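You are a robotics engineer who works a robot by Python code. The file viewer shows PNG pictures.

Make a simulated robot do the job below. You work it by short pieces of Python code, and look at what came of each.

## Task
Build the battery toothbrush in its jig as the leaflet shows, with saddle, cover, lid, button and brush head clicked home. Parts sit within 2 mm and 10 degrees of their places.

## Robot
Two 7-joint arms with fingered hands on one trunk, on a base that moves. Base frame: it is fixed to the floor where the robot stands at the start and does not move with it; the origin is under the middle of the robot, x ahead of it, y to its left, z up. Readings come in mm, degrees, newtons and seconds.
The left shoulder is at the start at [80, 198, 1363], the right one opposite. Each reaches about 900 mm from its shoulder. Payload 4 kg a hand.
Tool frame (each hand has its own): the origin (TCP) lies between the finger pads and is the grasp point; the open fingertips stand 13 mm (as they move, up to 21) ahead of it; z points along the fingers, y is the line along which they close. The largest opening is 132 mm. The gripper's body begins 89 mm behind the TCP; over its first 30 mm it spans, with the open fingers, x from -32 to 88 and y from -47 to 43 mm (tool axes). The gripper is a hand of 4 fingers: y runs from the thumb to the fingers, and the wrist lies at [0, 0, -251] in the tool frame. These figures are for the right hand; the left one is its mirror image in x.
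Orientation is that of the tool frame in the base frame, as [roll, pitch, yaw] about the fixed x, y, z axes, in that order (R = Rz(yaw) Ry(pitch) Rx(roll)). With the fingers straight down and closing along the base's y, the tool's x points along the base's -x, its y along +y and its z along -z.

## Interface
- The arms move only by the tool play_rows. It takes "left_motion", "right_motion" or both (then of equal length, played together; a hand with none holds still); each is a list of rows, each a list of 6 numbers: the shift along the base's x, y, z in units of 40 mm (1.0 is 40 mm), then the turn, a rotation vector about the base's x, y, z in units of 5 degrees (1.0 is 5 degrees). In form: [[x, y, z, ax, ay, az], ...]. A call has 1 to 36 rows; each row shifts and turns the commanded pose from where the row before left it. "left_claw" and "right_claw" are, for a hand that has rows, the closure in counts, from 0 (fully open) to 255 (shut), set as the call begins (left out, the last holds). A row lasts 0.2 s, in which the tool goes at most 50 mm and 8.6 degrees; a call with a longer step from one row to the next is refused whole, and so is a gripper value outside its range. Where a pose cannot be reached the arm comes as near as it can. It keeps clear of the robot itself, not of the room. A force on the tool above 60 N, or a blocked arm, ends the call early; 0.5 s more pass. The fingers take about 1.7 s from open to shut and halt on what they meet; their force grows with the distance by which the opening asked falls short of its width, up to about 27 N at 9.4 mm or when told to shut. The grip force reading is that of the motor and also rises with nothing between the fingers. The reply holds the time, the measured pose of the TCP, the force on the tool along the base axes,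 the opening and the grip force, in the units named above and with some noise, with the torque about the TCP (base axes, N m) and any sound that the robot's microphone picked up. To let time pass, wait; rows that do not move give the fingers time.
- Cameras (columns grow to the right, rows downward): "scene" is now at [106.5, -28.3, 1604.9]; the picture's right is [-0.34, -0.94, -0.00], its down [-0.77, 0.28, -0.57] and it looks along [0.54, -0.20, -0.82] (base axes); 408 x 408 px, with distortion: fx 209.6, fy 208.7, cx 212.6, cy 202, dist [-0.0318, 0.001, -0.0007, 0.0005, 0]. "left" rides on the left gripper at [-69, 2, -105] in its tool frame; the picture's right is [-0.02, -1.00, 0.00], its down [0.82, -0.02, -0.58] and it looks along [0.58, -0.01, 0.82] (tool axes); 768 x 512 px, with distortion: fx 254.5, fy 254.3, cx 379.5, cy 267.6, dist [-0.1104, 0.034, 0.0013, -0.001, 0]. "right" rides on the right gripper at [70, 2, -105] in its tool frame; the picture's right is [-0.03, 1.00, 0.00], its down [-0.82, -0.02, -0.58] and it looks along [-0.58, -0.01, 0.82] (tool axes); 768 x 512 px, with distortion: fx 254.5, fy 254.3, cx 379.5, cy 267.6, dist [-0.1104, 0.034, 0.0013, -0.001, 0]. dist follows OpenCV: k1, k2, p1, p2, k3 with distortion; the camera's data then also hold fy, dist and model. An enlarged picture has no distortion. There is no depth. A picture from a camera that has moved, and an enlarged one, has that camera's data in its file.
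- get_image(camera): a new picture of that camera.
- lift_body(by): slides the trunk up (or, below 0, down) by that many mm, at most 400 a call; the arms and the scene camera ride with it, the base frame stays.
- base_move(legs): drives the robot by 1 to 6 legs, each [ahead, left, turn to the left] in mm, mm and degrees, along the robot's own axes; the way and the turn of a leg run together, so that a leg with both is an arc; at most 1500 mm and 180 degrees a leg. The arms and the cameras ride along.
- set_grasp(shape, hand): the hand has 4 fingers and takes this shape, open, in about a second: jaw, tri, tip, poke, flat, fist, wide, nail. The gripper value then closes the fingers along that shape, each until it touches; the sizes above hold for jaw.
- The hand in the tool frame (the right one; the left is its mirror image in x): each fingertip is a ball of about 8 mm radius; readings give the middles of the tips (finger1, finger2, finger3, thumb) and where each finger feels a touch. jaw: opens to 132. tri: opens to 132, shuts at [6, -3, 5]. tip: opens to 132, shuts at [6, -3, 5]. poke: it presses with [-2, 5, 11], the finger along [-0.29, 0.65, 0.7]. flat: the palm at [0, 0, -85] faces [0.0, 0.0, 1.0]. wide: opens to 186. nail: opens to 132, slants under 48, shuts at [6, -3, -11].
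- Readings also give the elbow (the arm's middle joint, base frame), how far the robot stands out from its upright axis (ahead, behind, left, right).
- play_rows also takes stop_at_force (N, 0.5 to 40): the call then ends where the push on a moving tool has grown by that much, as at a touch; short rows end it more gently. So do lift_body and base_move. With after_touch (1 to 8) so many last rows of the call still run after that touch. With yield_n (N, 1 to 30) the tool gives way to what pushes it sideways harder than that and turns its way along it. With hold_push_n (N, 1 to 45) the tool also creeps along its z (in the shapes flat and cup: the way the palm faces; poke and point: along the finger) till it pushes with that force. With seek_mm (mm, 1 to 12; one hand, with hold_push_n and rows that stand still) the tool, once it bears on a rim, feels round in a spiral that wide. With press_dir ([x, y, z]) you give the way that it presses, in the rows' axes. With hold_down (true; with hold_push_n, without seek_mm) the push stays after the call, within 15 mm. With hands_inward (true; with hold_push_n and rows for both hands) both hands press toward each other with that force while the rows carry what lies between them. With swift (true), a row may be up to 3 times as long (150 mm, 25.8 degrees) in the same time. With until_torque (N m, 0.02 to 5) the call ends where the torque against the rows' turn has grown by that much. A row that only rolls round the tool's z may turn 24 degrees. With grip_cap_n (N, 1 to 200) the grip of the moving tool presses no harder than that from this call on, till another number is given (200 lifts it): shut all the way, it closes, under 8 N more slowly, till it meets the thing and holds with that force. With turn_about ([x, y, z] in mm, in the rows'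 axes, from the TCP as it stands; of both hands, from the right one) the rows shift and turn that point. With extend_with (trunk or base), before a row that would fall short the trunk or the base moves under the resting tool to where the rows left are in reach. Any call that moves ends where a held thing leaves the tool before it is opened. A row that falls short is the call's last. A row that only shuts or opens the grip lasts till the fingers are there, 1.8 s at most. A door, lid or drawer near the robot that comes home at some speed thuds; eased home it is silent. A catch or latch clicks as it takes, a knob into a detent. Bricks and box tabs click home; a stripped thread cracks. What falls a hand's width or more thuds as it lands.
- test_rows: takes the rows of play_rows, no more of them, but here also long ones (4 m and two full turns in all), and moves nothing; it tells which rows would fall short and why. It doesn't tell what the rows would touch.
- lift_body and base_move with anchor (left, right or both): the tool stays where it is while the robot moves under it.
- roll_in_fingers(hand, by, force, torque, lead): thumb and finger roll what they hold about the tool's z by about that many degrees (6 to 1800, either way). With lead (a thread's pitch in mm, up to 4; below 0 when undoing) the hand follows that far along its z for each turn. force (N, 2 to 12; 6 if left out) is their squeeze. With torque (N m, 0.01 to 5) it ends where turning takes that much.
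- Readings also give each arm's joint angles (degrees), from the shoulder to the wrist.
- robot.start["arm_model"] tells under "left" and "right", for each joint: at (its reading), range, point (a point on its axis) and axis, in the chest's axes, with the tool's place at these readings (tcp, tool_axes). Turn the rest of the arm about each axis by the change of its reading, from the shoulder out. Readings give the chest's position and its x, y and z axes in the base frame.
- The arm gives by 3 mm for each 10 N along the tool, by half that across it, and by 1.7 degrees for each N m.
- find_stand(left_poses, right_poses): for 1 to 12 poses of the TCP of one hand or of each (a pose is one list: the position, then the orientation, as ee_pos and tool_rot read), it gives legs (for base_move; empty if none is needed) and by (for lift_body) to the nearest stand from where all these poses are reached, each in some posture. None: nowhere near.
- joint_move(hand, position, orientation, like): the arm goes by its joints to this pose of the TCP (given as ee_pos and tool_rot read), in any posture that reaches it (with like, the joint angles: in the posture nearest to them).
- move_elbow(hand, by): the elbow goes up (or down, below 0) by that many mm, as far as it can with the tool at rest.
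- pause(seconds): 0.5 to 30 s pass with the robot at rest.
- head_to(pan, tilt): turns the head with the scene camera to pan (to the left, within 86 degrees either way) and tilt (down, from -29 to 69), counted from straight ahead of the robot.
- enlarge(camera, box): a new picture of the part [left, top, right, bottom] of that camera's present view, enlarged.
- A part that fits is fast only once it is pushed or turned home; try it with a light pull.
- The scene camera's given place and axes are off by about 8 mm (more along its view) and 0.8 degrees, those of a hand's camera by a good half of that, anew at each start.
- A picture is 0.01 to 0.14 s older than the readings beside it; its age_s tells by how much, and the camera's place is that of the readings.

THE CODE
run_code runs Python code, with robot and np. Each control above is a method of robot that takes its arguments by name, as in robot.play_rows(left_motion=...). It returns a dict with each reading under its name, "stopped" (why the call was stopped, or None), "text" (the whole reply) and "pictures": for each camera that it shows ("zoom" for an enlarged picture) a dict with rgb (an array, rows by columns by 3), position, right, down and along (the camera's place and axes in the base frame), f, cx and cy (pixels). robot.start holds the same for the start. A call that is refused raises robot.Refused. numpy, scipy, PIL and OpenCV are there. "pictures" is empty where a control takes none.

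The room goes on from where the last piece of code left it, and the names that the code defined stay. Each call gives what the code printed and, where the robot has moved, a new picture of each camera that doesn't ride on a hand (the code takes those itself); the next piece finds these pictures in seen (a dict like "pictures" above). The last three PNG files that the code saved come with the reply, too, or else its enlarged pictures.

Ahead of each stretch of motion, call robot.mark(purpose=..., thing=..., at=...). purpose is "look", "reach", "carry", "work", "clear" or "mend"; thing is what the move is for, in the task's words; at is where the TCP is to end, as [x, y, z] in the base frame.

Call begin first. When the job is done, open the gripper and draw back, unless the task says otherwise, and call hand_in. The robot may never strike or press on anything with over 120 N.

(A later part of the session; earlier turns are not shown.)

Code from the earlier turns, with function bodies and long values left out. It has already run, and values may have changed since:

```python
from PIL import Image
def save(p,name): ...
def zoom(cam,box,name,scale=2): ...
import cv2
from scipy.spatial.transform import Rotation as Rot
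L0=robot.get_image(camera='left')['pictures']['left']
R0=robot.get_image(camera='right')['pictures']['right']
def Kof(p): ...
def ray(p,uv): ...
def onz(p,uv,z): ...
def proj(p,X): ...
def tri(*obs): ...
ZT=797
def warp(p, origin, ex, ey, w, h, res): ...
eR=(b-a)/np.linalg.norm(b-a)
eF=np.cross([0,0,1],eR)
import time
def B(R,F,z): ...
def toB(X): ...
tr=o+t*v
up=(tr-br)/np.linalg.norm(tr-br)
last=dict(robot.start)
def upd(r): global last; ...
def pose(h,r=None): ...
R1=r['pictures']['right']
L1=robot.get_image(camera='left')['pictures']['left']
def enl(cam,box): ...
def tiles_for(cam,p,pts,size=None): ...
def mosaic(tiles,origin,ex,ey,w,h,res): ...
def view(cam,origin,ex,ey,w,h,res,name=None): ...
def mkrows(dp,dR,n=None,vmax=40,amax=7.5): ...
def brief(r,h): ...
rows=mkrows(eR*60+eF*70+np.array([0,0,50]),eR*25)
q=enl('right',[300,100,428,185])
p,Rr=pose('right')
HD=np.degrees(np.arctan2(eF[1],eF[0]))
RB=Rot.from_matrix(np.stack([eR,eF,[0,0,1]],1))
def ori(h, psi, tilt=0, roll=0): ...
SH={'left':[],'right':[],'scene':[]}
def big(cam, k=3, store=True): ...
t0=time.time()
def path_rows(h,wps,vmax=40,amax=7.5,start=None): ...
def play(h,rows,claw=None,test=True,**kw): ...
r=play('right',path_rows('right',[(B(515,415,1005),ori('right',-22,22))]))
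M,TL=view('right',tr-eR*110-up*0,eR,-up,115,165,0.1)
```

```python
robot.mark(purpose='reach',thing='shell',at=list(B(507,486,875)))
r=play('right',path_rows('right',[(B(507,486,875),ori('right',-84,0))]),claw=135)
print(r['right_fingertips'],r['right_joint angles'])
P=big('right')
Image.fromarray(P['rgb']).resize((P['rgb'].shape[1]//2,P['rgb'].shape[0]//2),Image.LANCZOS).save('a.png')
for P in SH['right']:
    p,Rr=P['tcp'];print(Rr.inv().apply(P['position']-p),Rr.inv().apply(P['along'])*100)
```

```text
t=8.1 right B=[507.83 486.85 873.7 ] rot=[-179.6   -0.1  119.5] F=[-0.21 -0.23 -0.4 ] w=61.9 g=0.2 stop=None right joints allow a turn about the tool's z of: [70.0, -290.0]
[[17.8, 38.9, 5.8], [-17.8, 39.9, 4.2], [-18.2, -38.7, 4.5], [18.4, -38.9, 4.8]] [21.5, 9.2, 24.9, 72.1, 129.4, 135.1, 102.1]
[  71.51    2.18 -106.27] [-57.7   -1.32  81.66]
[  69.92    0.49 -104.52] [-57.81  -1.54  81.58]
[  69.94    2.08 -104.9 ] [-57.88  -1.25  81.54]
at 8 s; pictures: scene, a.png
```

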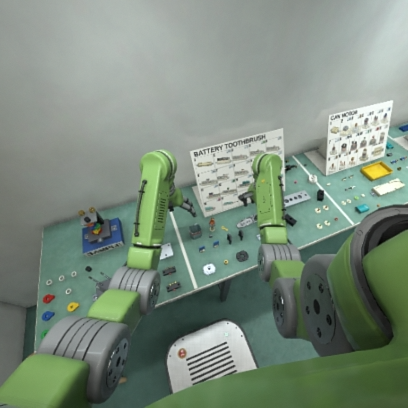

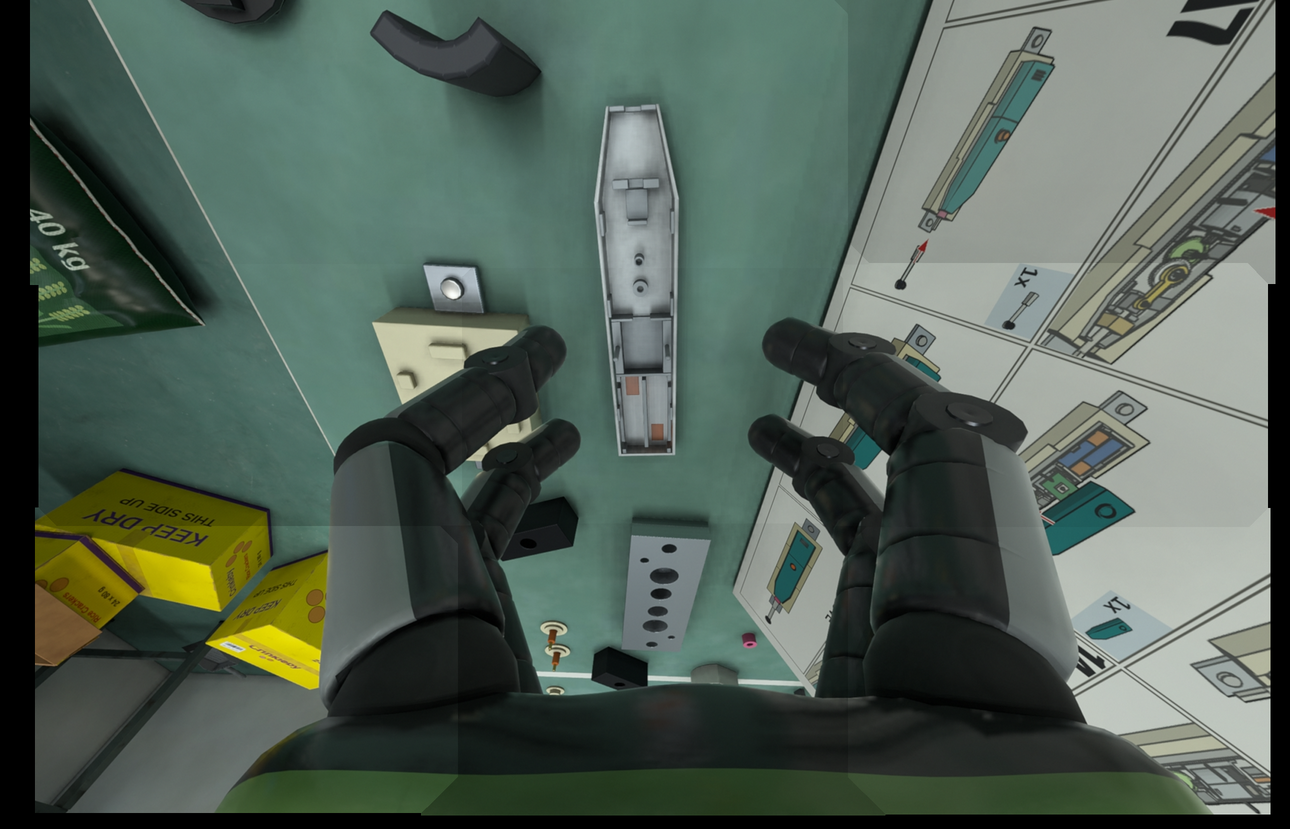

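```python
from scipy.optimize import least_squares
from scipy.sparse import lil_matrix
def camRT(P):
    M=np.stack([P['right'],P['down'],P['along']],1); return np.array(P['position'],float),Rot.from_matrix(M)
NOM={}
for h,Q in (('left',L0),('right',R0)):
    p,Rr=pose(h,robot.start);c,Rc=camRT(Q)
    NOM[h]=(Rr.inv().apply(c-p),Rr.inv()*Rc); print(h,NOM[h][0],NOM[h][1].as_matrix().T*100)
def tcp_of(P,h):
    c,Rc=camRT(P); Rt=Rc*NOM[h][1].inv(); return c-Rt.apply(NOM[h][0]),Rt
def now(h):
    return tcp_of(robot.get_image(camera=h)['pictures'][h],h)
for P in SH['right']: print(toB(tcp_of(P,'right')[0]),toB(P['tcp'][0]))
def pix2(P,X):  # fast projection
    Y=np.atleast_2d(X)-P['position'];c=np.stack([Y@P['right'],Y@P['down'],Y@P['along']],1)
    K,d=Kof(P);x=c[:,0]/c[:,2];y=c[:,1]/c[:,2];r2=x*x+y*y;k=1+d[0]*r2+d[1]*r2*r2
    return np.stack([K[0,0]*(x*k+2*d[2]*x*y+d[3]*(r2+2*x*x))+K[0,2],K[1,1]*(y*k+d[2]*(r2+2*y*y)+2*d[3]*x*y)+K[1,2]],1)
def normc(P,uv):
    K,d=Kof(P); return cv2.undistortPointsIter(np.array(uv,float).reshape(-1,1,2),K,d,None,None,(3,30,1e-9))[:,0]
sift=cv2.SIFT_create(contrastThreshold=0.015)
def feats(P,plane,res):
    org,ex,ey,w,h=plane
    im,m=warp(P,org,ex,ey,w,h,res); g=cv2.cvtColor(im,cv2.COLOR_RGB2GRAY)
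    m=cv2.erode((m&(im.sum(2)>0)).astype(np.uint8),np.ones((15,15),np.uint8))
    k,d=sift.detectAndCompute(g,m)
    if not k: return None
    xy=(np.array([q.pt for q in k])-0.25+.5)*res; sz=np.array([q.size for q in k])*res
    X=np.array(org)+xy[:,:1]*ex+xy[:,1:]*ey
    ok=sz<14
    return X[ok],d[ok],normc(P,pix2(P,X[ok]))
def match(fa,fb,gate):
    if fa is None or fb is None or len(fa[0])<3 or len(fb[0])<3: return []
    D=np.linalg.norm(fa[0][:,None]-fb[0][None],axis=2)
    dd=np.sqrt(np.maximum((fa[1]**2).sum(1)[:,None]+(fb[1]**2).sum(1)[None]-2*fa[1]@fb[1].T,0));dd[D>gate]=1e4
    j=dd.argmin(1);s=np.sort(dd,1);back=dd.argmin(0)
    return [(i,j[i]) for i in range(len(j)) if s[i,0]<230 and s[i,0]<.75*s[i,1] and back[j[i]]==i]
PAIRS=[]  # (Pa,Pb,na,nb)
def addpairs(Ps,planes,res,gate,only=None):
    for pl in planes:
        F_=[feats(P,pl,res) for P in Ps]
        for a in range(len(Ps)):
            for b in range(a+1,len(Ps)):
                if only is not None and b<len(Ps)-only: continue
                m=match(F_[a],F_[b],gate)
                if len(m)>=4:
                    i,j=np.array(m).T; PAIRS.append((Ps[a],Ps[b],F_[a][2][i],F_[b][2][j]))
                    print(a,b,len(m),end='; ')
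        print()
R0['cam']=R1['cam']='right';L0['cam']=L1['cam']='left'
plL=(tr-eR*425,eR,-up,430,300); plT=(B(150,570,ZT+8),eR,-eF,800,300)
addpairs([R0,R1]+SH['right']+[L0]+SH['left'],[plL,plT],0.35,22)
```

```text
left [ -71.1     2.39 -105.7 ] [[ -2.17 -99.98  -0.02]
 [ 81.69  -1.76 -57.66]
 [ 57.64  -1.27  81.71]]
right [  69.1    0.8 -104.5] [[ -2.67  99.96   0.2 ]
 [-81.6   -2.06 -57.77]
 [-57.74  -1.7   81.63]]
[ 503.57  395.49 1015.62] [ 505.46  398.45 1015.1 ]
[ 513.78  412.26 1006.01] [ 513.95  412.95 1006.2 ]
[506.98 488.63 874.2 ] [507.83 486.85 873.7 ]
0 1 40; 0 2 30; 0 3 17; 0 4 5; 0 6 5; 1 2 79; 1 3 57; 1 4 8; 1 6 19; 2 3 1925; 2 4 166; 2 6 158; 3 4 221; 3 6 75; 4 6 7; 
0 1 24; 0 2 8; 0 3 11; 0 4 12; 0 6 6; 1 2 41; 1 3 37; 1 4 13; 1 5 8; 1 6 8; 2 3 269; 2 4 44; 2 5 4; 2 6 13; 3 4 57; 3 6 17; 4 6 20; 5 6 24;
at 8 s; pictures: none, as the robot has not moved
```

```python
HE={'left':np.zeros(6),'right':np.zeros(6)}  # correction in camera frame: mm, degrees
def corrected(P,he=None,dp=None):
    c,Rc=camRT(P); he=HE[P['cam']] if he is None else he
    c=c+Rc.apply(he[:3]);Rc=Rc*Rot.from_rotvec(he[3:],degrees=True)
    if dp is not None: c=c+dp[:3];Rc=Rot.from_rotvec(dp[3:],degrees=True)*Rc
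    return c,Rc
def solveHE(PAIRS,sp=0.3,sa=0.08,maxn=80,verbose=True):
    pics=[]
    for a,b,_,_ in PAIRS:
        for q in(a,b):
            if not any(q is x for x in pics): pics.append(q)
    idx=lambda q:[i for i,x in enumerate(pics) if x is q][0]
    rng=np.random.default_rng(0);PP=[]
    for a,b,na,nb in PAIRS:
        s=rng.permutation(len(na))[:maxn]
        sig=np.hypot(0.5/a['f'],0.5/b['f'])
        PP.append((idx(a),idx(b),np.c_[na[s],np.ones(len(s))],np.c_[nb[s],np.ones(len(s))],sig))
    def res(x,split=False):
        he={'left':x[:6],'right':x[6:12]};cs=[corrected(q,he[q['cam']],x[12+6*i:18+6*i]) for i,q in enumerate(pics)]
        out=[]
        for i,j,na,nb,sig in PP:
            va=cs[i][1].apply(na);vb=cs[j][1].apply(nb);t=cs[j][0]-cs[i][0]
            e=(np.cross(va,vb)@t);ga=np.cross(vb,t);gb=np.cross(t,va)
            out.append(e/np.sqrt((ga**2).sum(1)+(gb**2).sum(1))/sig*1.41)
        if split: return out
        r=np.concatenate(out); r=np.sign(r)*np.sqrt(2*np.log1p(r*r/2))
        pr=np.concatenate([x[:12]/np.tile([3,3,3,.4,.4,.4],2),x[12:]/np.tile([sp]*3+[sa]*3,len(pics))])
        return np.concatenate([r,pr])
    x=np.r_[HE['left'],HE['right'],np.zeros(6*len(pics))]
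    s=least_squares(res,x,x_scale=np.tile([1,1,1,.2,.2,.2],2+len(pics)))
    sd=np.sqrt(np.diag(np.linalg.inv(s.jac.T@s.jac)))
    if verbose:
        print('cost',s.cost,len(s.fun));print('L',s.x[:6],sd[:6]);print('R',s.x[6:12],sd[6:12])
        if verbose>1:
            for i,q in enumerate(pics): print(q['cam'],q.get('t'),s.x[12+6*i:18+6*i])
        print('med',np.median(np.abs(np.concatenate(res(s.x,True)))))
    return s,pics
s,pics=solveHE(PAIRS,0.5,0.15,verbose=2)
s,pics=solveHE(PAIRS,0.02,0.005,verbose=1)
```

```text
cost 1169.9857861639125 1143
L [ 2.41 -1.81  8.5  -0.2  -0.08  0.22] [1.39 1.4  1.27 0.17 0.18 0.18]
R [-5.45 -0.79 -1.01  0.17 -0.21 -0.14] [0.62 1.02 0.97 0.11 0.13 0.13]
right None [-0.32  0.05  0.15  0.06  0.02 -0.08]
right None [-0.16 -0.13 -0.03 -0.09 -0.06  0.02]
right 4.8 [ 0.51 -0.37  0.1   0.03 -0.02 -0.11]
right 5.8 [ 0.21  0.63 -0.34 -0.05 -0.11  0.2 ]
right 8.1 [-0.17 -0.16  0.34  0.15  0.08 -0.04]
left 4.8 [ 0.12 -0.01 -0.27  0.04 -0.04 -0.04]
left None [-0.2  -0.01  0.05 -0.03  0.08  0.01]
med 0.4776816607904114
cost 1572.1461186704478 1143
L [ 4.82 -2.9   9.57 -0.24 -0.11  0.57] [0.38 0.78 0.39 0.13 0.05 0.09]
R [-5.77  0.19 -1.49  0.29 -0.48 -0.07] [0.19 0.26 0.2  0.02 0.03 0.02]
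med 1.2480418582009067
at 8 s; pictures: none, as the robot has not moved
```

```python
s,pics=solveHE(PAIRS,0.5,0.15,verbose=0)
HE['right']=s.x[6:12].copy()
def fix(P):
    if P.get('fixed'): return P
    c,Rc=corrected(P);M=Rc.as_matrix();Q=dict(P);Q.update(position=c,right=M[:,0],down=M[:,1],along=M[:,2],fixed=True);return Q
def E(cam,box):
    q=enl(cam,box);q['cam']=cam;return q
def circ(im,P,X,r,col=(255,0,0),s=1):
    # outline of a ball
    v=np.array(X)-P['position'];d=np.linalg.norm(v);v/=d;a=np.cross(v,[0,0,1]);a/=np.linalg.norm(a);b=np.cross(v,a)
    t=np.linspace(0,2*np.pi,60);al=np.arcsin(r/d)
    pts=P['position']+100*(np.cos(al)*v+np.sin(al)*(np.outer(np.cos(t),a)+np.outer(np.sin(t),b)))
    cv2.polylines(im,[np.round(((pix2(P,pts)+.5)*s-.5)*16).astype(np.int32)],True,col,1,cv2.LINE_AA,4)
q=E('right',[280,190,510,320]);qf=fix(q);im=cv2.resize(q['rgb'],None,fx=2,fy=2,interpolation=cv2.INTER_CUBIC)
p,Rt=tcp_of(q,'right')
for t in [[18,39,5],[-18,39,5],[18,-39,5],[-18,-39,5]]: circ(im,qf,p+Rt.apply(t),8,s=2)
Image.fromarray(im).save('a.png')
```

```text
at 8 s; pictures: a.png
```

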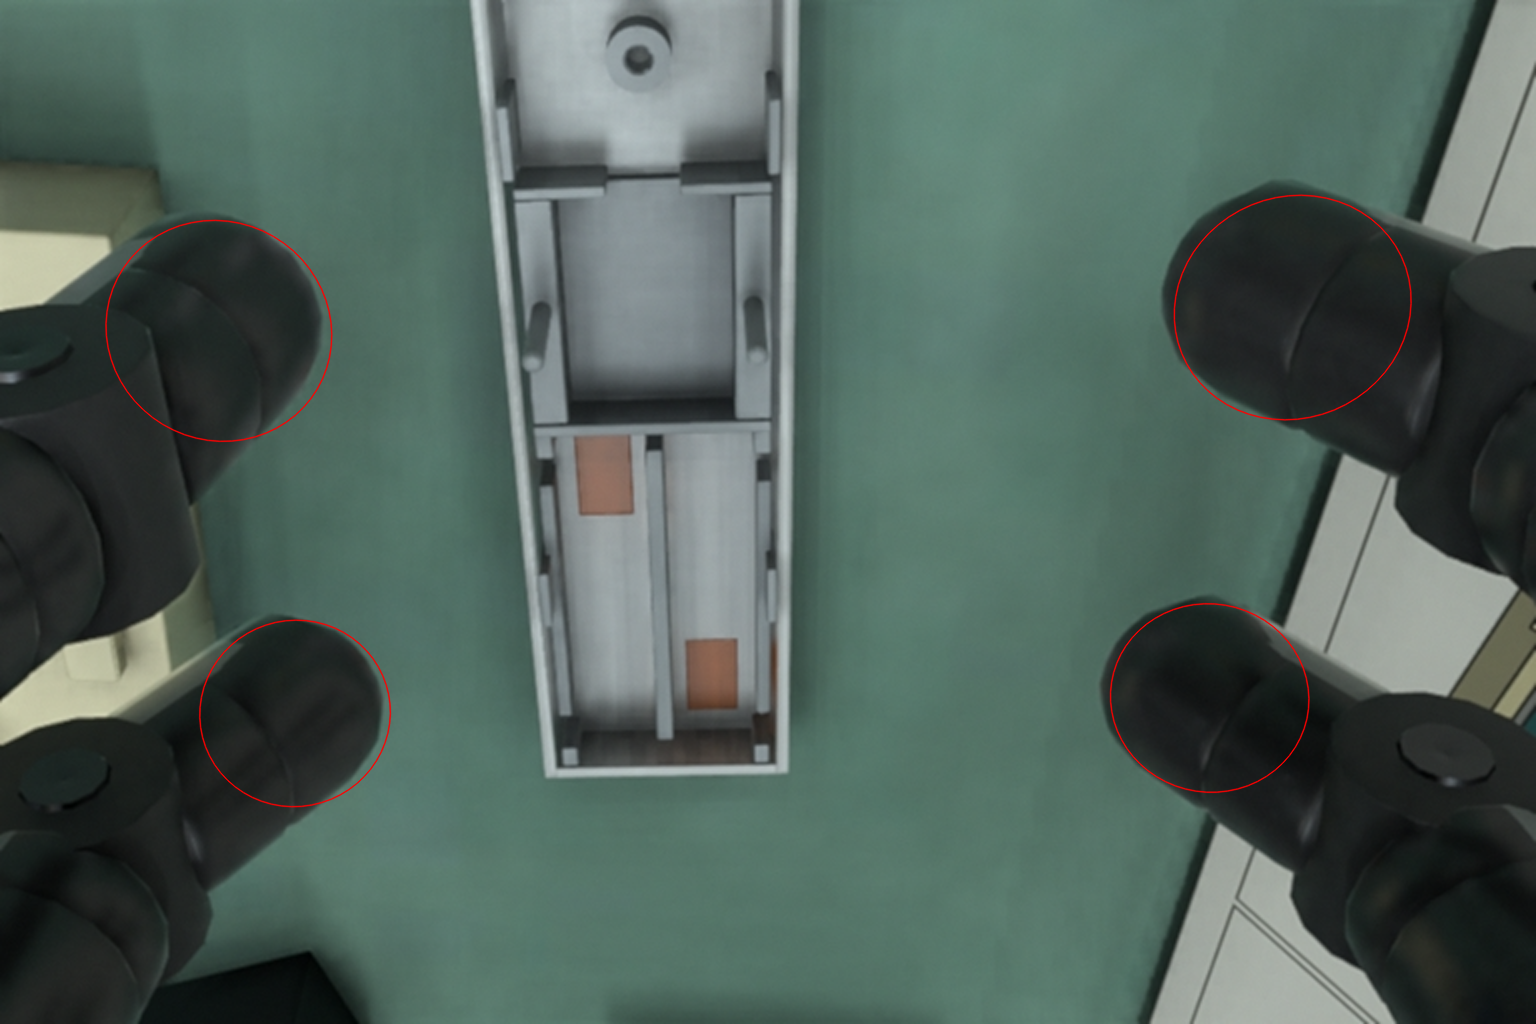

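```python
NP={'left':[],'right':[]}
def addnom(P):
    h=P['cam'];p,Rr=P['tcp'];c,Rc=camRT(P);NP[h].append((Rr.inv().apply(c-p),Rr.inv()*Rc))
for h in NP:
    NP[h].append(NOM[h])
    for P in SH[h]: addnom(P)
NOM['right']=(np.array([70,1.7,-105.]),Rot.concatenate([x[1] for x in NP['right']]).mean())
NOM['left']=(np.array([-69.4,2.1,-105.2]),Rot.concatenate([x[1] for x in NP['left']]).mean())
def grid(im,R0_,F1,res,step=10,col=(255,255,0)):
    im=im.copy();h,w=im.shape[:2]
    for R_ in np.arange(np.ceil(R0_/step)*step,R0_+w*res,step):
        x=int(round((R_-R0_)/res-.5));cv2.line(im,(x,0),(x,8),col,1);cv2.putText(im,'%g'%R_,(x-12,22),0,.4,col,1,cv2.LINE_AA)
    for F_ in np.arange(np.floor(F1/step)*step,F1-h*res,-step):
        y=int(round((F1-F_)/res-.5));cv2.line(im,(0,y),(8,y),col,1);cv2.putText(im,'%g'%F_,(10,y+4),0,.4,col,1,cv2.LINE_AA)
    return im
def top(P,R0_,F1,w,h,z,res,step=10):
    Ps=P if isinstance(P,list) else [P]
    return grid(mosaic([fix(q) for q in Ps],B(R0_,F1,z),eR,-eF,w,h,res),R0_,F1,res,step)
ims=[top(SH['right'][i],405,520,185,60,807,0.125) for i in (0,2)]
Image.fromarray(np.vstack(ims)).save('a.png')
```

```text
at 8 s; pictures: a.png
```

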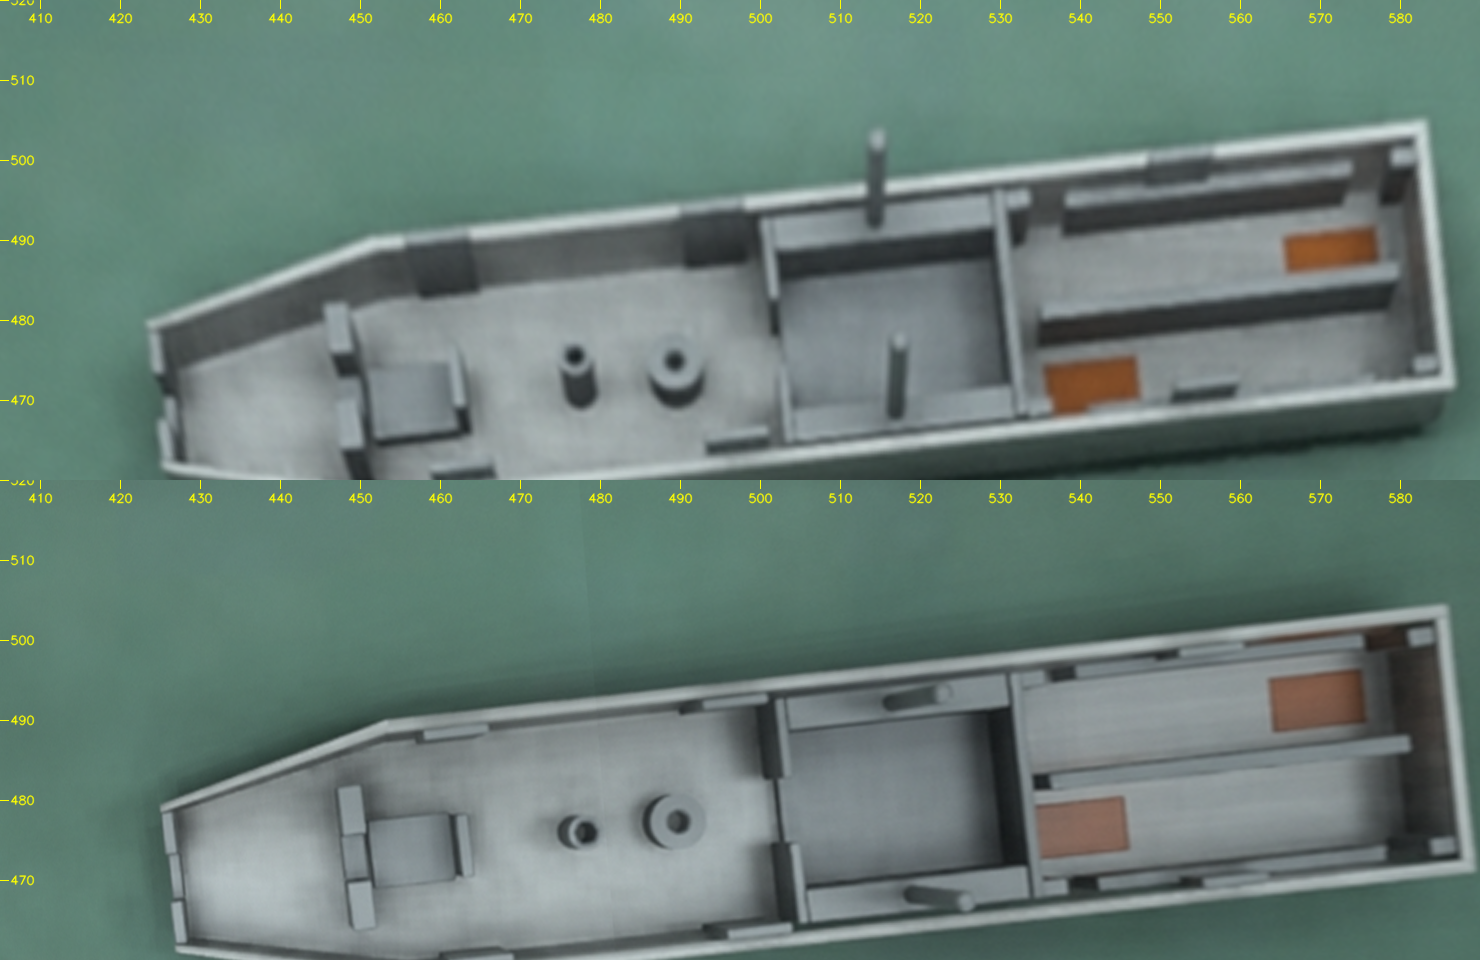

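```python
CMD={}
def cur(h):
    p,Rt=now(h); p2,R2=pose(h)
    return p,Rt
def go(h,p,Rt=None,claw=None,n=None,vmax=40,amax=7.5,via=(),**kw):
    st=cur(h); Rt=st[1] if Rt is None else Rt
    return play(h,path_rows(h,list(via)+[(np.array(p),Rt,n)],vmax,amax,start=st),claw,**kw)
def rel(h,d,n=None,rot=(0,0,0),claw=None,vmax=40,**kw):
    return play(h,mkrows(RB.apply(d),RB.apply(rot),n,vmax),claw,**kw)
def st(h):
    p,Rt=now(h);e=(RB.inv()*Rt*ori(h,0).inv()*RB).as_euler('ZXY',degrees=True);print(h,'TCP',toB(p),'psi,tilt,roll',e);return toB(p),e
robot.mark(purpose='reach',thing='shell',at=list(B(516.2,480.1,811.5)))
r=go('right',B(516.2,480.1,820),ori('right',-83.9),claw=152,vmax=20)
st('right')
P=big('right')
Image.fromarray(top(P,405,520,200,80,808.5,0.15)).save('a.png')
```

```text
t=9.1 right B=[515.25 479.41 819.2 ] rot=[179.9   0.  120.2] F=[-0.57 -0.3   0.  ] w=53.1 g=0.1 stop=None right joints allow a turn about the tool's z of: [60.0, -290.0]
right TCP [514.97 479.35 819.47] psi,tilt,roll [-83.74  -0.02   0.12]
at 9 s; pictures: scene, a.png
```

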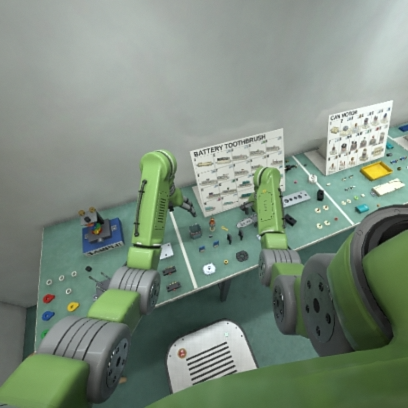

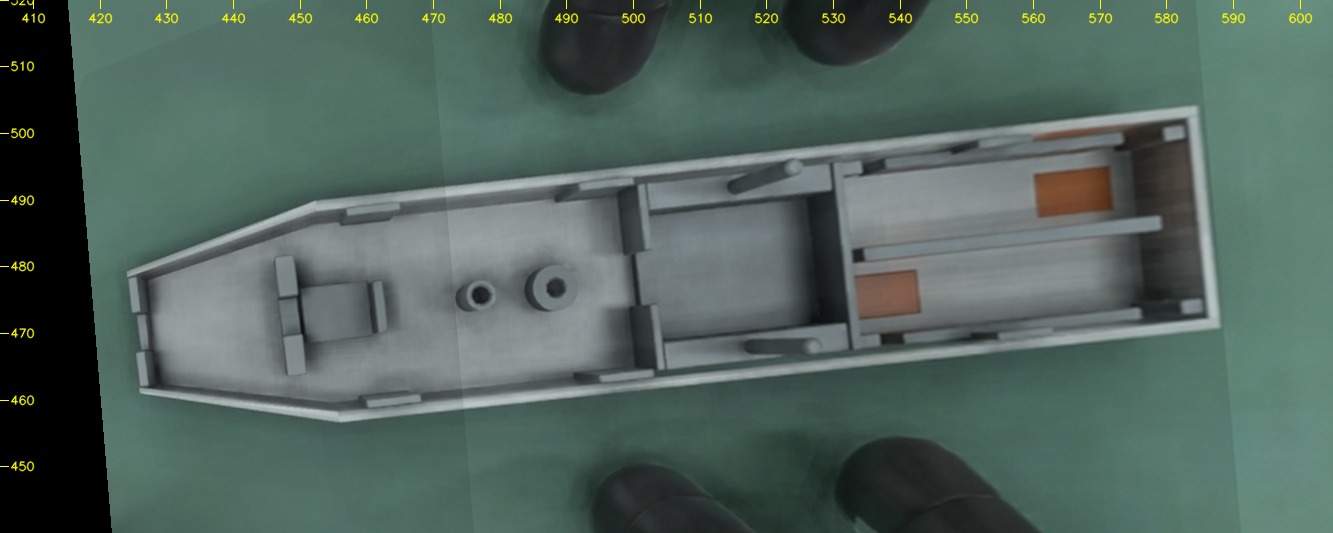

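```python
r=rel('right',[0,0.4,-11],n=11,stop_at_force=3)
st('right');print(r['text'])
```

```text
t=11.3 right B=[515.75 479.3  813.9 ] rot=[179.9   0.1 120.2] F=[-0.11  0.49  0.7 ] w=53.4 g=0.0 stop=stopped in row 9 (right hand): the force on the tool changed by as much as was asked; the commanded pose now lies on the row's line, as far along as the tool got right joints allow a turn about the tool's z of: [60.0, -290.0] | stopped in row 9 (right hand): the force on the tool changed by as much as was asked; the commanded pose now lies on the row's line, as far along as the tool got
right TCP [518.   479.63 815.06] psi,tilt,roll [-83.79   0.05   0.1 ]
time: 11.3
left_ee_pos: [540.5, 46.2, 963.8]
left_tool_rot: [180.0, 0.0, -156.5]
left_ft_force: [0.4, -0.3, 0.2]
left_ft_torque: [-0.01, -0.01, 0.0]
left_width: 132.0
left_grip_force: 0.1
left_shape: jaw
left_fingertips: [[-18.5, 73.9, 5.1], [18.7, 73.8, 4.4], [17.9, -74.4, 4.9], [-18.3, -73.8, 5.2]]
left_joint angles: [-27.4, 32.9, 1.8, 83.8, 104.7, 165.1, -138.0]
left_elbow: [251.1, 66.1, 1101.2]
right_ee_pos: [647.0, -277.7, 813.9]
right_tool_rot: [179.9, 0.1, 120.2]
right_ft_force: [0.4, 0.3, 0.7]
right_ft_torque: [-0.03, 0.01, 0.0]
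right_width: 53.4
right_grip_force: 0.0
right_shape: jaw
right_fingertips: [[18.2, 34.3, 5.3], [-18.0, 34.7, 5.3], [-18.0, -35.2, 5.0], [18.2, -33.8, 4.9]]
right_touch: [-, -, [-17.6, -35.0, 14.7], -]
right_joint angles: [23.0, 11.0, 16.4, 69.9, 139.2, 119.7, 109.8]
right_elbow: [334.7, -280.5, 1063.5]
right joints allow a turn about the tool's z of: [60.0, -290.0]
trunk travel left (down, up): [-771.0, 69.0]
robot x, y, heading: [41.3, -130.0, 23.4]
stands out: [623.0, 275.0, 288.0, 431.0]
chest position: [46.1, -133.8, 1360.7]
chest axes: [[0.9159, 0.4013, -0.0026], [-0.4013, 0.9159, 0.0012], [0.0029, 0.0, 1.0]]
head pan, tilt: [-20.1, 54.8]
stopped in row 9 (right hand): the force on the tool changed by as much as was asked; the commanded pose now lies on the row's line, as far along as the tool got
at 11 s; pictures: scene
```

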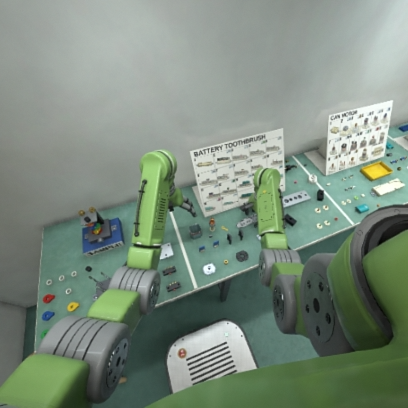

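```python
ZT=800.5
P=big('right')
Image.fromarray(np.vstack([top(SH['right'][i],405,520,200,75,811.5,0.15) for i in (2,3,4)])).save('a.png')
for P in SH['right']:
    p,Rr=P['tcp'];print(P['t'],toB(tcp_of(P,'right')[0]),toB(p),P['raw']['age_s'])
```

```text
4.8 [ 504.79  396.48 1015.5 ] [ 505.46  398.45 1015.1 ] 0.043
5.8 [ 515.28  412.73 1005.82] [ 513.95  412.95 1006.2 ] 0.046
8.1 [507.95 487.5  873.67] [507.83 486.85 873.7 ] 0.02
9.1 [514.97 479.35 819.47] [515.25 479.41 819.2 ] 0.023
11.3 [518.   479.63 815.06] [515.75 479.3  813.9 ] 0.043
at 11 s; pictures: a.png
```

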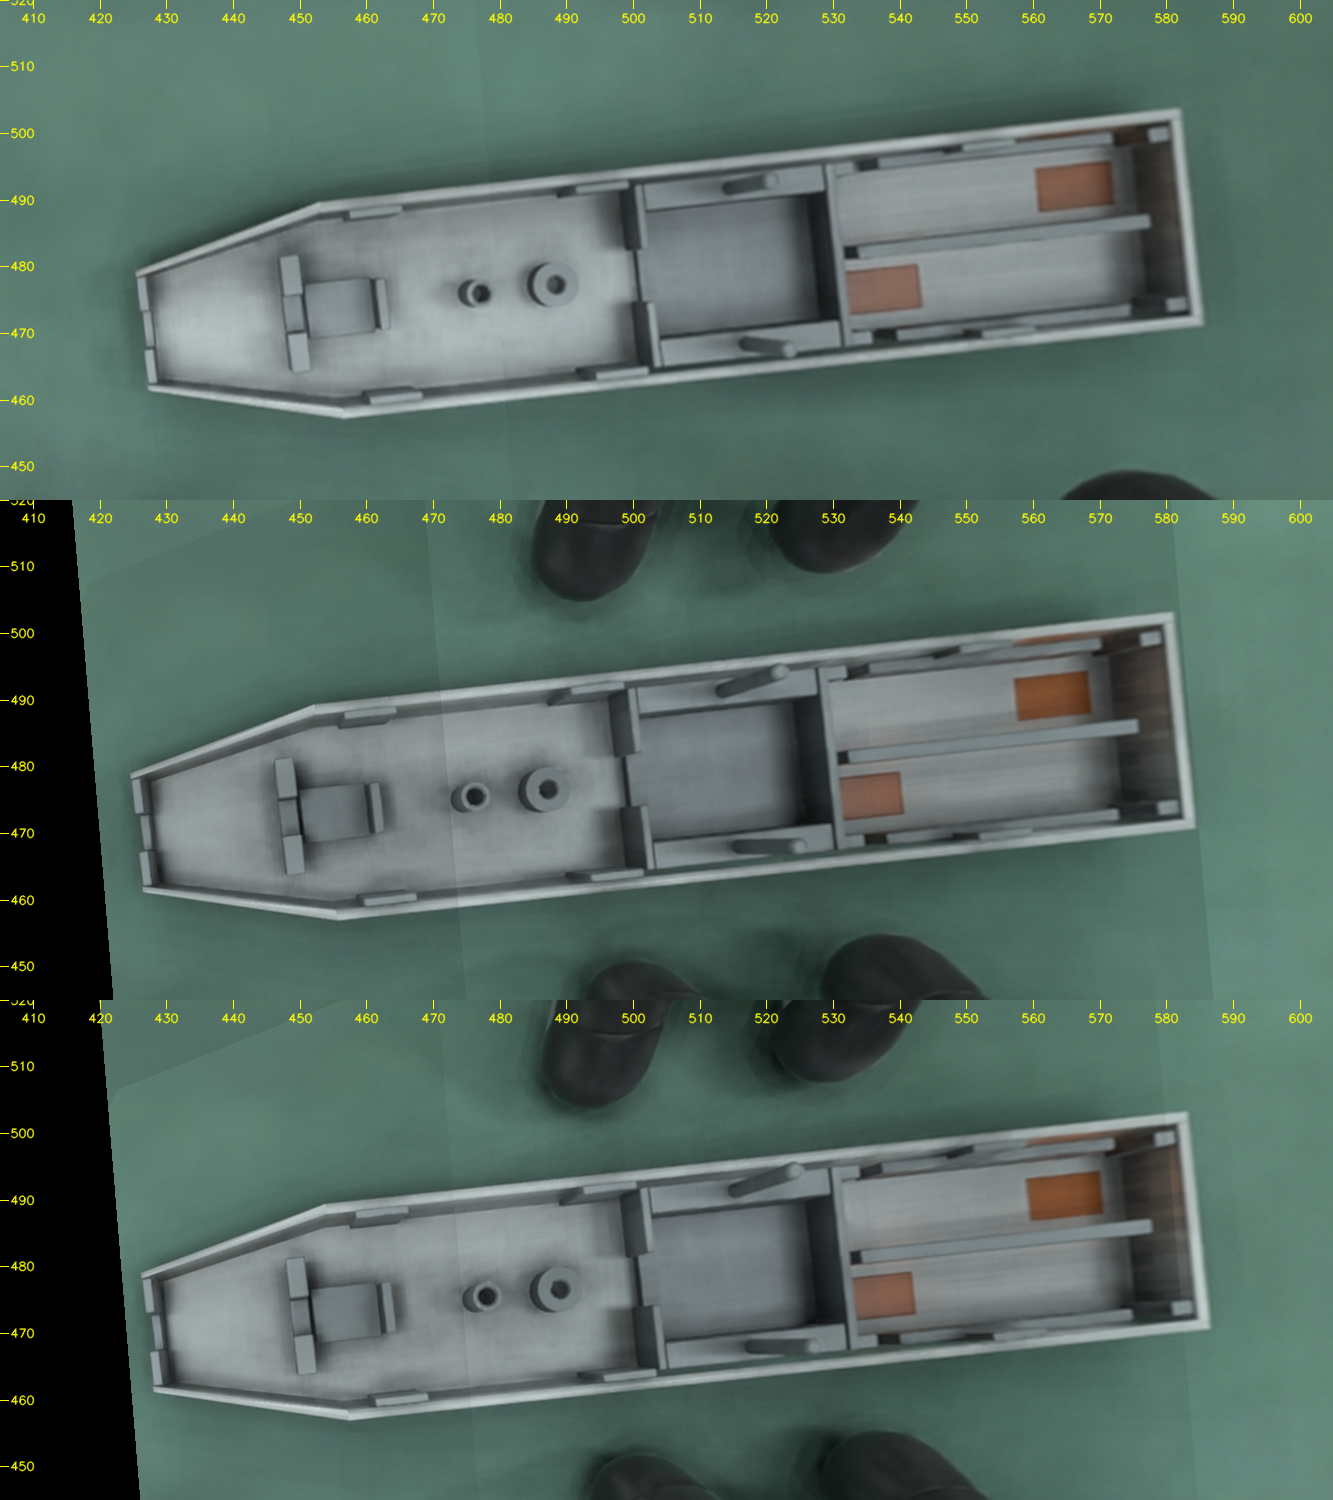

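```python
robot.mark(purpose='reach',thing='shell',at=list(B(516,479.8,814.4)))
r=rel('right',[0,0.2,0.5],n=1,claw=255,grip_cap_n=14)
print(r['right_fingertips'],r.get('right_touch'))
if r['right_width']>40:
    r=rel('right',[0,0,0],n=3);print(r['right_fingertips'],r.get('right_touch'))
Pg=big('right')
Image.fromarray(top(Pg,405,520,200,75,811.5,0.15)).save('a.png')
```

```text
t=12.6 right B=[514.47 478.88 814.6 ] rot=[179.8   0.1 120.2] F=[ 0.07 -0.58  1.2 ] w=30.4 g=13.2 stop=None right joints allow a turn about the tool's z of: [60.0, -290.0]
[[17.9, 23.3, 4.5], [-17.7, 22.1, 5.1], [-18.3, -23.6, 4.2], [18.5, -22.5, 4.8]] [[18.5, 18.2, 5.5], [-18.1, 18.0, 6.4], [-19.6, -16.5, 4.6], [17.7, -15.6, 5.1]]
at 13 s; pictures: scene, a.png
```

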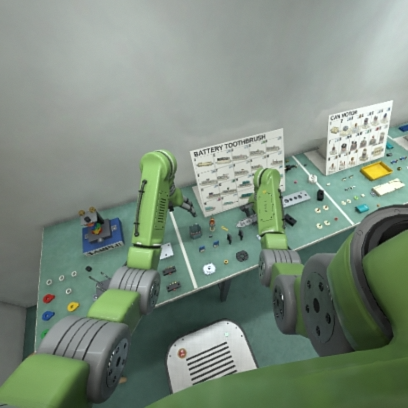

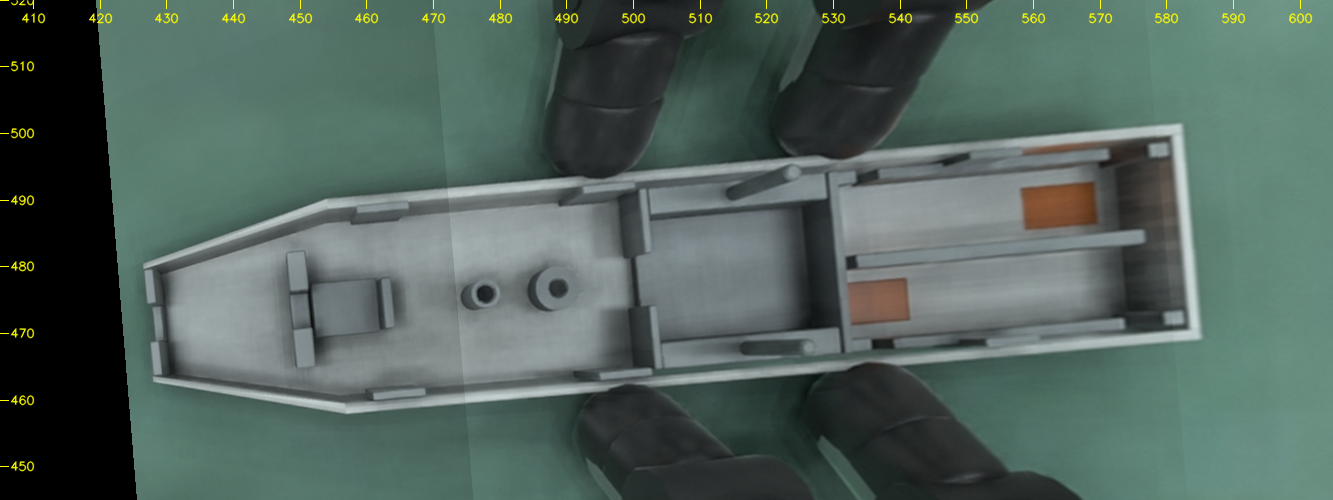

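```python
def play2(lrows,rrows,**kw):
    n=max(len(lrows),len(rrows));z=[[0.]*6]
    lrows=lrows+z*(n-len(lrows));rrows=rrows+z*(n-len(rrows))
    t=robot.test_rows(left_motion=lrows,right_motion=rrows)['text']
    if 'would fall short' in t: raise RuntimeError(t)
    r=upd(robot.play_rows(left_motion=lrows,right_motion=rrows,**kw));brief(r,'left');brief(r,'right');return r
rr=path_rows('right',[(B(515,479,828),ori('right',-84),2),(B(510,470,880),ori('right',-76),2),(B(450,390,920),ori('right',30),13),(B(300,390,920),ori('right',90),8)],start=pose('right'))
lr=path_rows('left',[(B(-90,420,960),ori('left',-90),20)],start=pose('left'))
print(robot.test_rows(left_motion=lr+[[0.]*6]*5,right_motion=rr)['text'])
print(toB(onz(fix(L1),(120,268),ZT+15)),tri((SH['left'][0]['raw'],(25,329)),(seen['scene'],(88,268))))
```

```text
every row is in reach
left fingertips at the last pose, as now bent (base frame): [[272.0, 239.0, 956.0], [287.0, 206.0, 956.0], [422.0, 266.0, 956.0], [407.0, 299.0, 956.0]]
right fingertips at the last pose, as now bent (base frame): [[464.0, -144.0, 915.0], [451.0, -111.0, 915.0], [493.0, -92.0, 915.0], [506.0, -126.0, 915.0]]
[-163.36  396.93  815.5 ] (array([331.08, 289.98, 936.49]), [5.86, 5.86])
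at 13 s; pictures: scene
```

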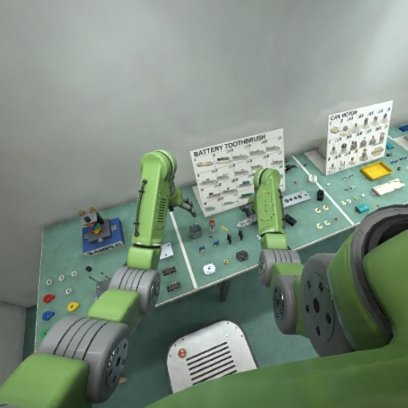

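```python
lr=path_rows('left',[(B(20,430,964),ori('left',-90),20)],start=pose('left'))
robot.mark(purpose='carry',thing='shell',at=list(B(1345,390,920)))
r=play2(lr,rr)
def drive(Rc,Fc,**kw):
    x,y,hd=last['robot x, y, heading'];d=B(Rc,Fc,0)-np.array([x,y,0]);th=np.radians(HD-hd)
    v=Rot.from_euler('z',-np.radians(hd)-th/2).apply(d)
    r=upd(robot.base_move(legs=[[float(v[0]),float(v[1]),float(np.degrees(th))]],**kw))
    x,y,hd=r['robot x, y, heading'];print('base',toB([x,y,0]),hd-HD,r['stopped']);return r
if r['stopped'] is None and r['right_width']>25:
    r=drive(1180,-15);brief(r,'left');brief(r,'right')
    Pr=big('right');Pl=big('left')
    Image.fromarray(np.vstack([cv2.resize(q['rgb'],None,fx=.5,fy=.5,interpolation=cv2.INTER_AREA) for q in (Pr,Pl)])).save('a.png')
```

```text
t=18.9 left B=[ 17.98 427.16 964.5 ] rot=[179.6   0.  -65.8] F=[0.32 0.73 0.7 ] w=132.0 g=0.0 stop=None left joints allow a turn about the tool's z of: [130.0, -230.0] | right joints allow a turn about the tool's z of: [240.0, -130.0]
t=18.9 right B=[302.74 390.83 919.6 ] rot=[179.6  -0.1 -66.4] F=[ 0.18 -0.08 -0.1 ] w=28.1 g=14.2 stop=None left joints allow a turn about the tool's z of: [130.0, -230.0] | right joints allow a turn about the tool's z of: [240.0, -130.0]
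base [1181.01   -7.64    0.  ] 0.1313833312007091 None
t=24.5 left B=[1057.71  431.62  966.1 ] rot=[179.8   0.  -65.3] F=[-0.86  0.27  0.1 ] w=132.0 g=0.0 stop=None 
t=24.5 right B=[1340.95  397.06  918.5 ] rot=[179.7   0.1 -66.1] F=[ 0.27 -0.12  0.2 ] w=28.1 g=13.9 stop=None
at 25 s; pictures: scene, a.png
```

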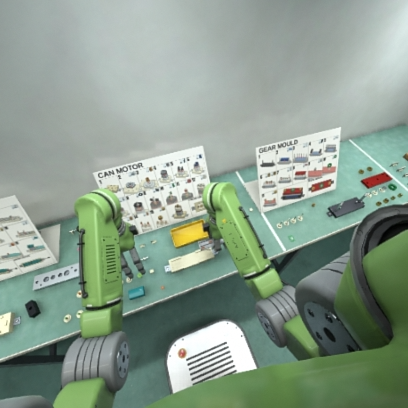

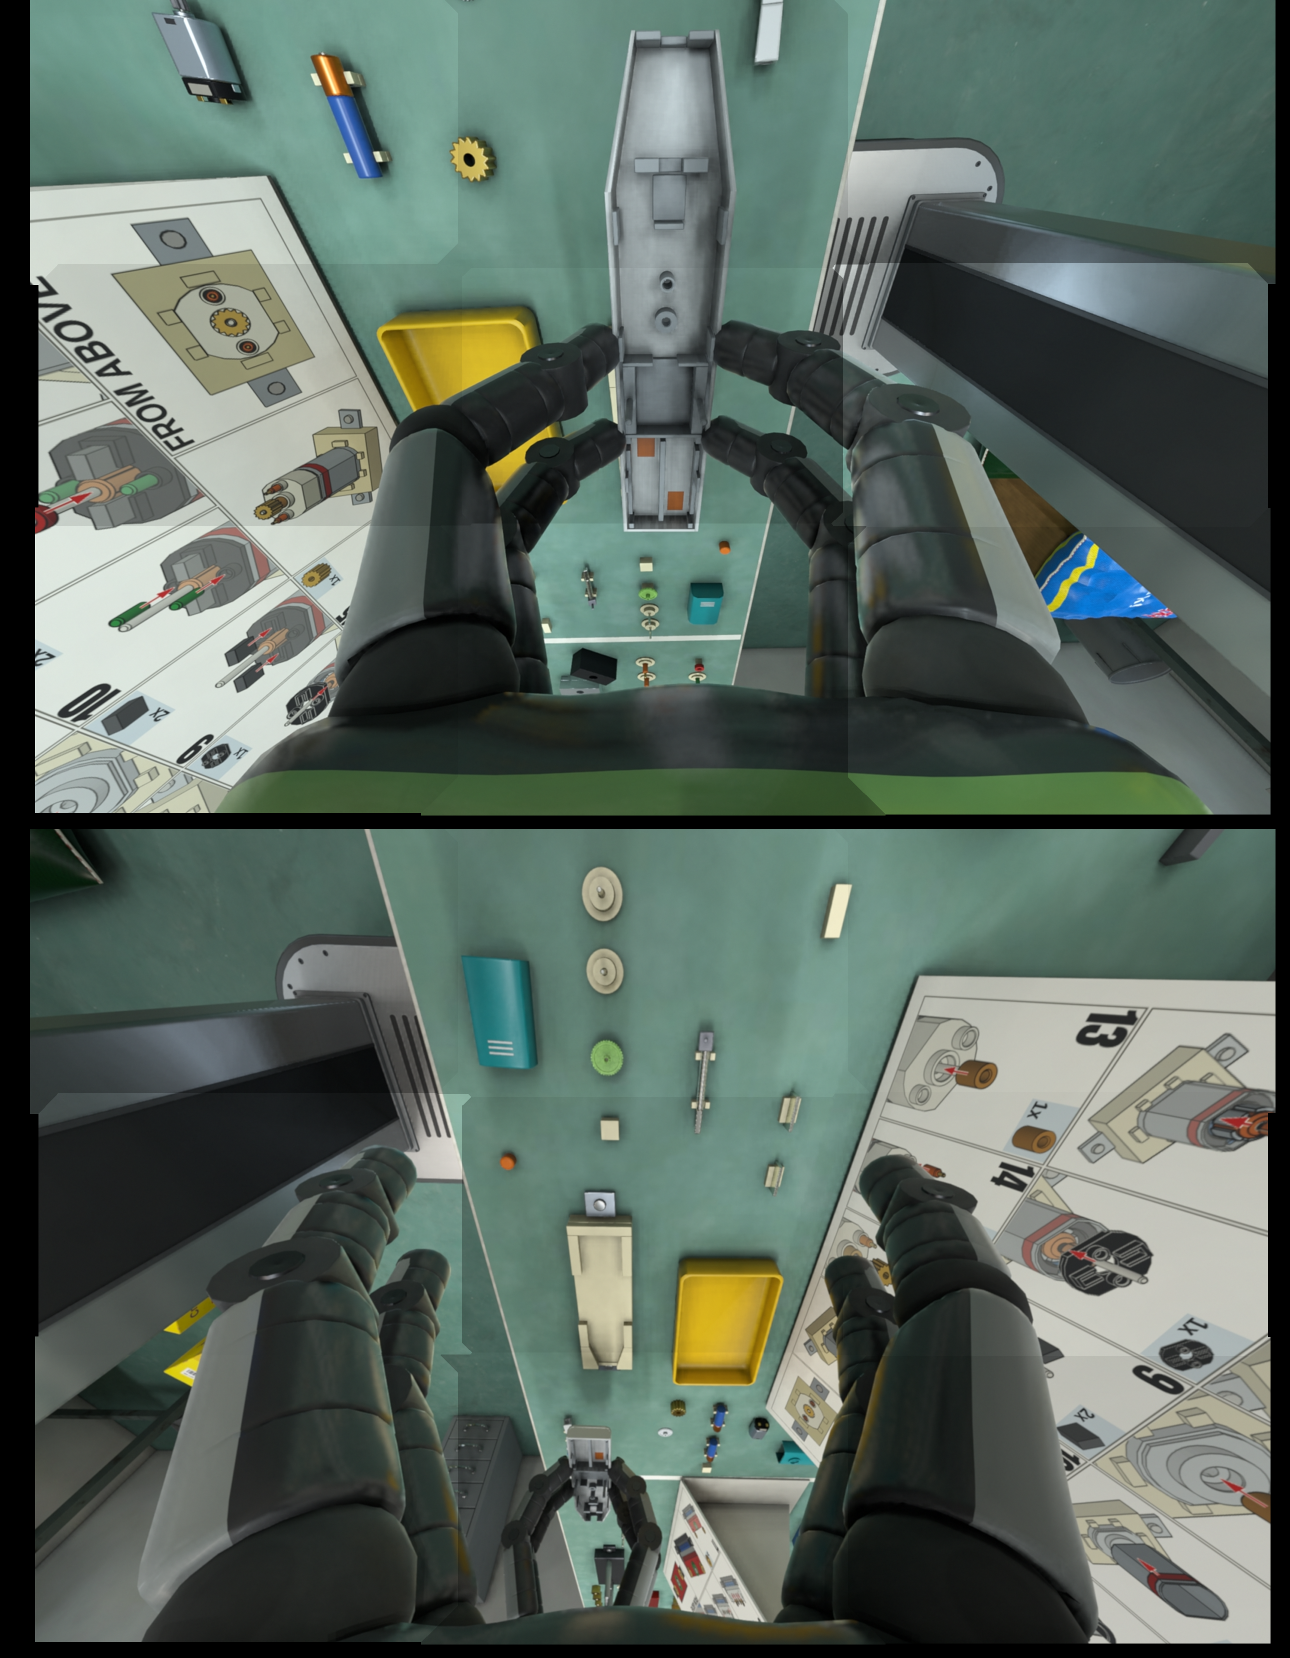

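```python
from scipy.ndimage import map_coordinates,gaussian_filter
from scipy.optimize import minimize
def ballfit(P,n0,rad_ang,dirang,span=100,search=0.06,show=None):
    # n0 normalised predicted centre; dirang: picture angle (deg) of the free side of the tip
    g=gaussian_filter(cv2.cvtColor(P['rgb'],cv2.COLOR_RGB2GRAY).astype(float),1.0); g=np.log(g+25)
    t=np.radians(np.linspace(dirang-span,dirang+span,50))
    def outl(n,al):
        v=np.r_[n,1];v/=np.linalg.norm(v);a=np.array([1,0,0.])-v*v[0];a/=np.linalg.norm(a);b=np.cross(v,a)
        q=np.cos(al)*v+np.sin(al)*(np.outer(np.cos(t),a)+np.outer(np.sin(t),b));return q[:,:2]/q[:,2:]*P['f']+[P['cx'],P['cy']]
    def sc(n,w=.05):
        o=outl(n,rad_ang*(1+w));i=outl(n,rad_ang*(1-w))
        return -np.mean(np.minimum(map_coordinates(g,o.T[::-1],order=1)-map_coordinates(g,i.T[::-1],order=1),.5))
    cand=[n0+np.array([a,b]) for a in np.arange(-search,search,.003) for b in np.arange(-search,search,.003)]
    n=min(cand,key=lambda n:sc(n,.08));n=minimize(lambda n:sc(n,.025)+sc(n,.05),n,method='Nelder-Mead',options=dict(xatol=1e-5,initial_simplex=[n,n+[.002,0],n+[0,.002]])).x
    if show is not None: cv2.polylines(show,[np.round(outl(n,rad_ang)*16).astype(np.int32)],False,(255,0,0),1,cv2.LINE_AA,4)
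    return n,sc(n)
def tool2cam(h,X,he=None):
    he=HE[h] if he is None else he
    c=NOM[h][0]+NOM[h][1].apply(he[:3]);Rc=NOM[h][1]*Rot.from_rotvec(he[3:],degrees=True)
    return Rc.inv().apply(np.array(X,float)-c)
TIPS=[];ims=[]
for P,w in ((SH['left'][-1],74),(SH['right'][2],39),(SH['right'][1],74)):
    im=P['rgb'].copy();h=P['cam']
    for t in [[18,w,5],[-18,w,5],[18,-w,5],[-18,-w,5]]:
        c=tool2cam(h,t);side=np.sign(c[0])
        n,s_=ballfit(P,c[:2]/c[2],np.arcsin(8/np.linalg.norm(c)),-90-side*(35 if w>60 else 60),75,show=im)
        print(h,t,(n-c[:2]/c[2])*c[2],round(s_,2));TIPS.append((h,np.array(t,float),n))
    ims.append(im[560:1040,600:2000])
Image.fromarray(np.vstack(ims)).save('a.png')
```

```text
left [18, 74, 5] [-6.9   3.65] -0.45
left [-18, 74, 5] [-7.48  1.63] -0.36
left [18, -74, 5] [1.58 3.18] -0.48
left [-18, -74, 5] [2.19 0.4 ] -0.48
right [18, 39, 5] [ 0.83 -1.43] -0.47
right [-18, 39, 5] [ 0.92 -0.67] -0.49
right [18, -39, 5] [ 0.01 -1.02] -0.41
right [-18, -39, 5] [ 0.18 -0.57] -0.49
right [18, 74, 5] [ 0.61 -1.52] -0.5
right [-18, 74, 5] [ 0.6  -0.57] -0.5
right [18, -74, 5] [ 0.33 -1.04] -0.4
right [-18, -74, 5] [ 0.68 -0.35] -0.49
at 25 s; pictures: a.png
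```

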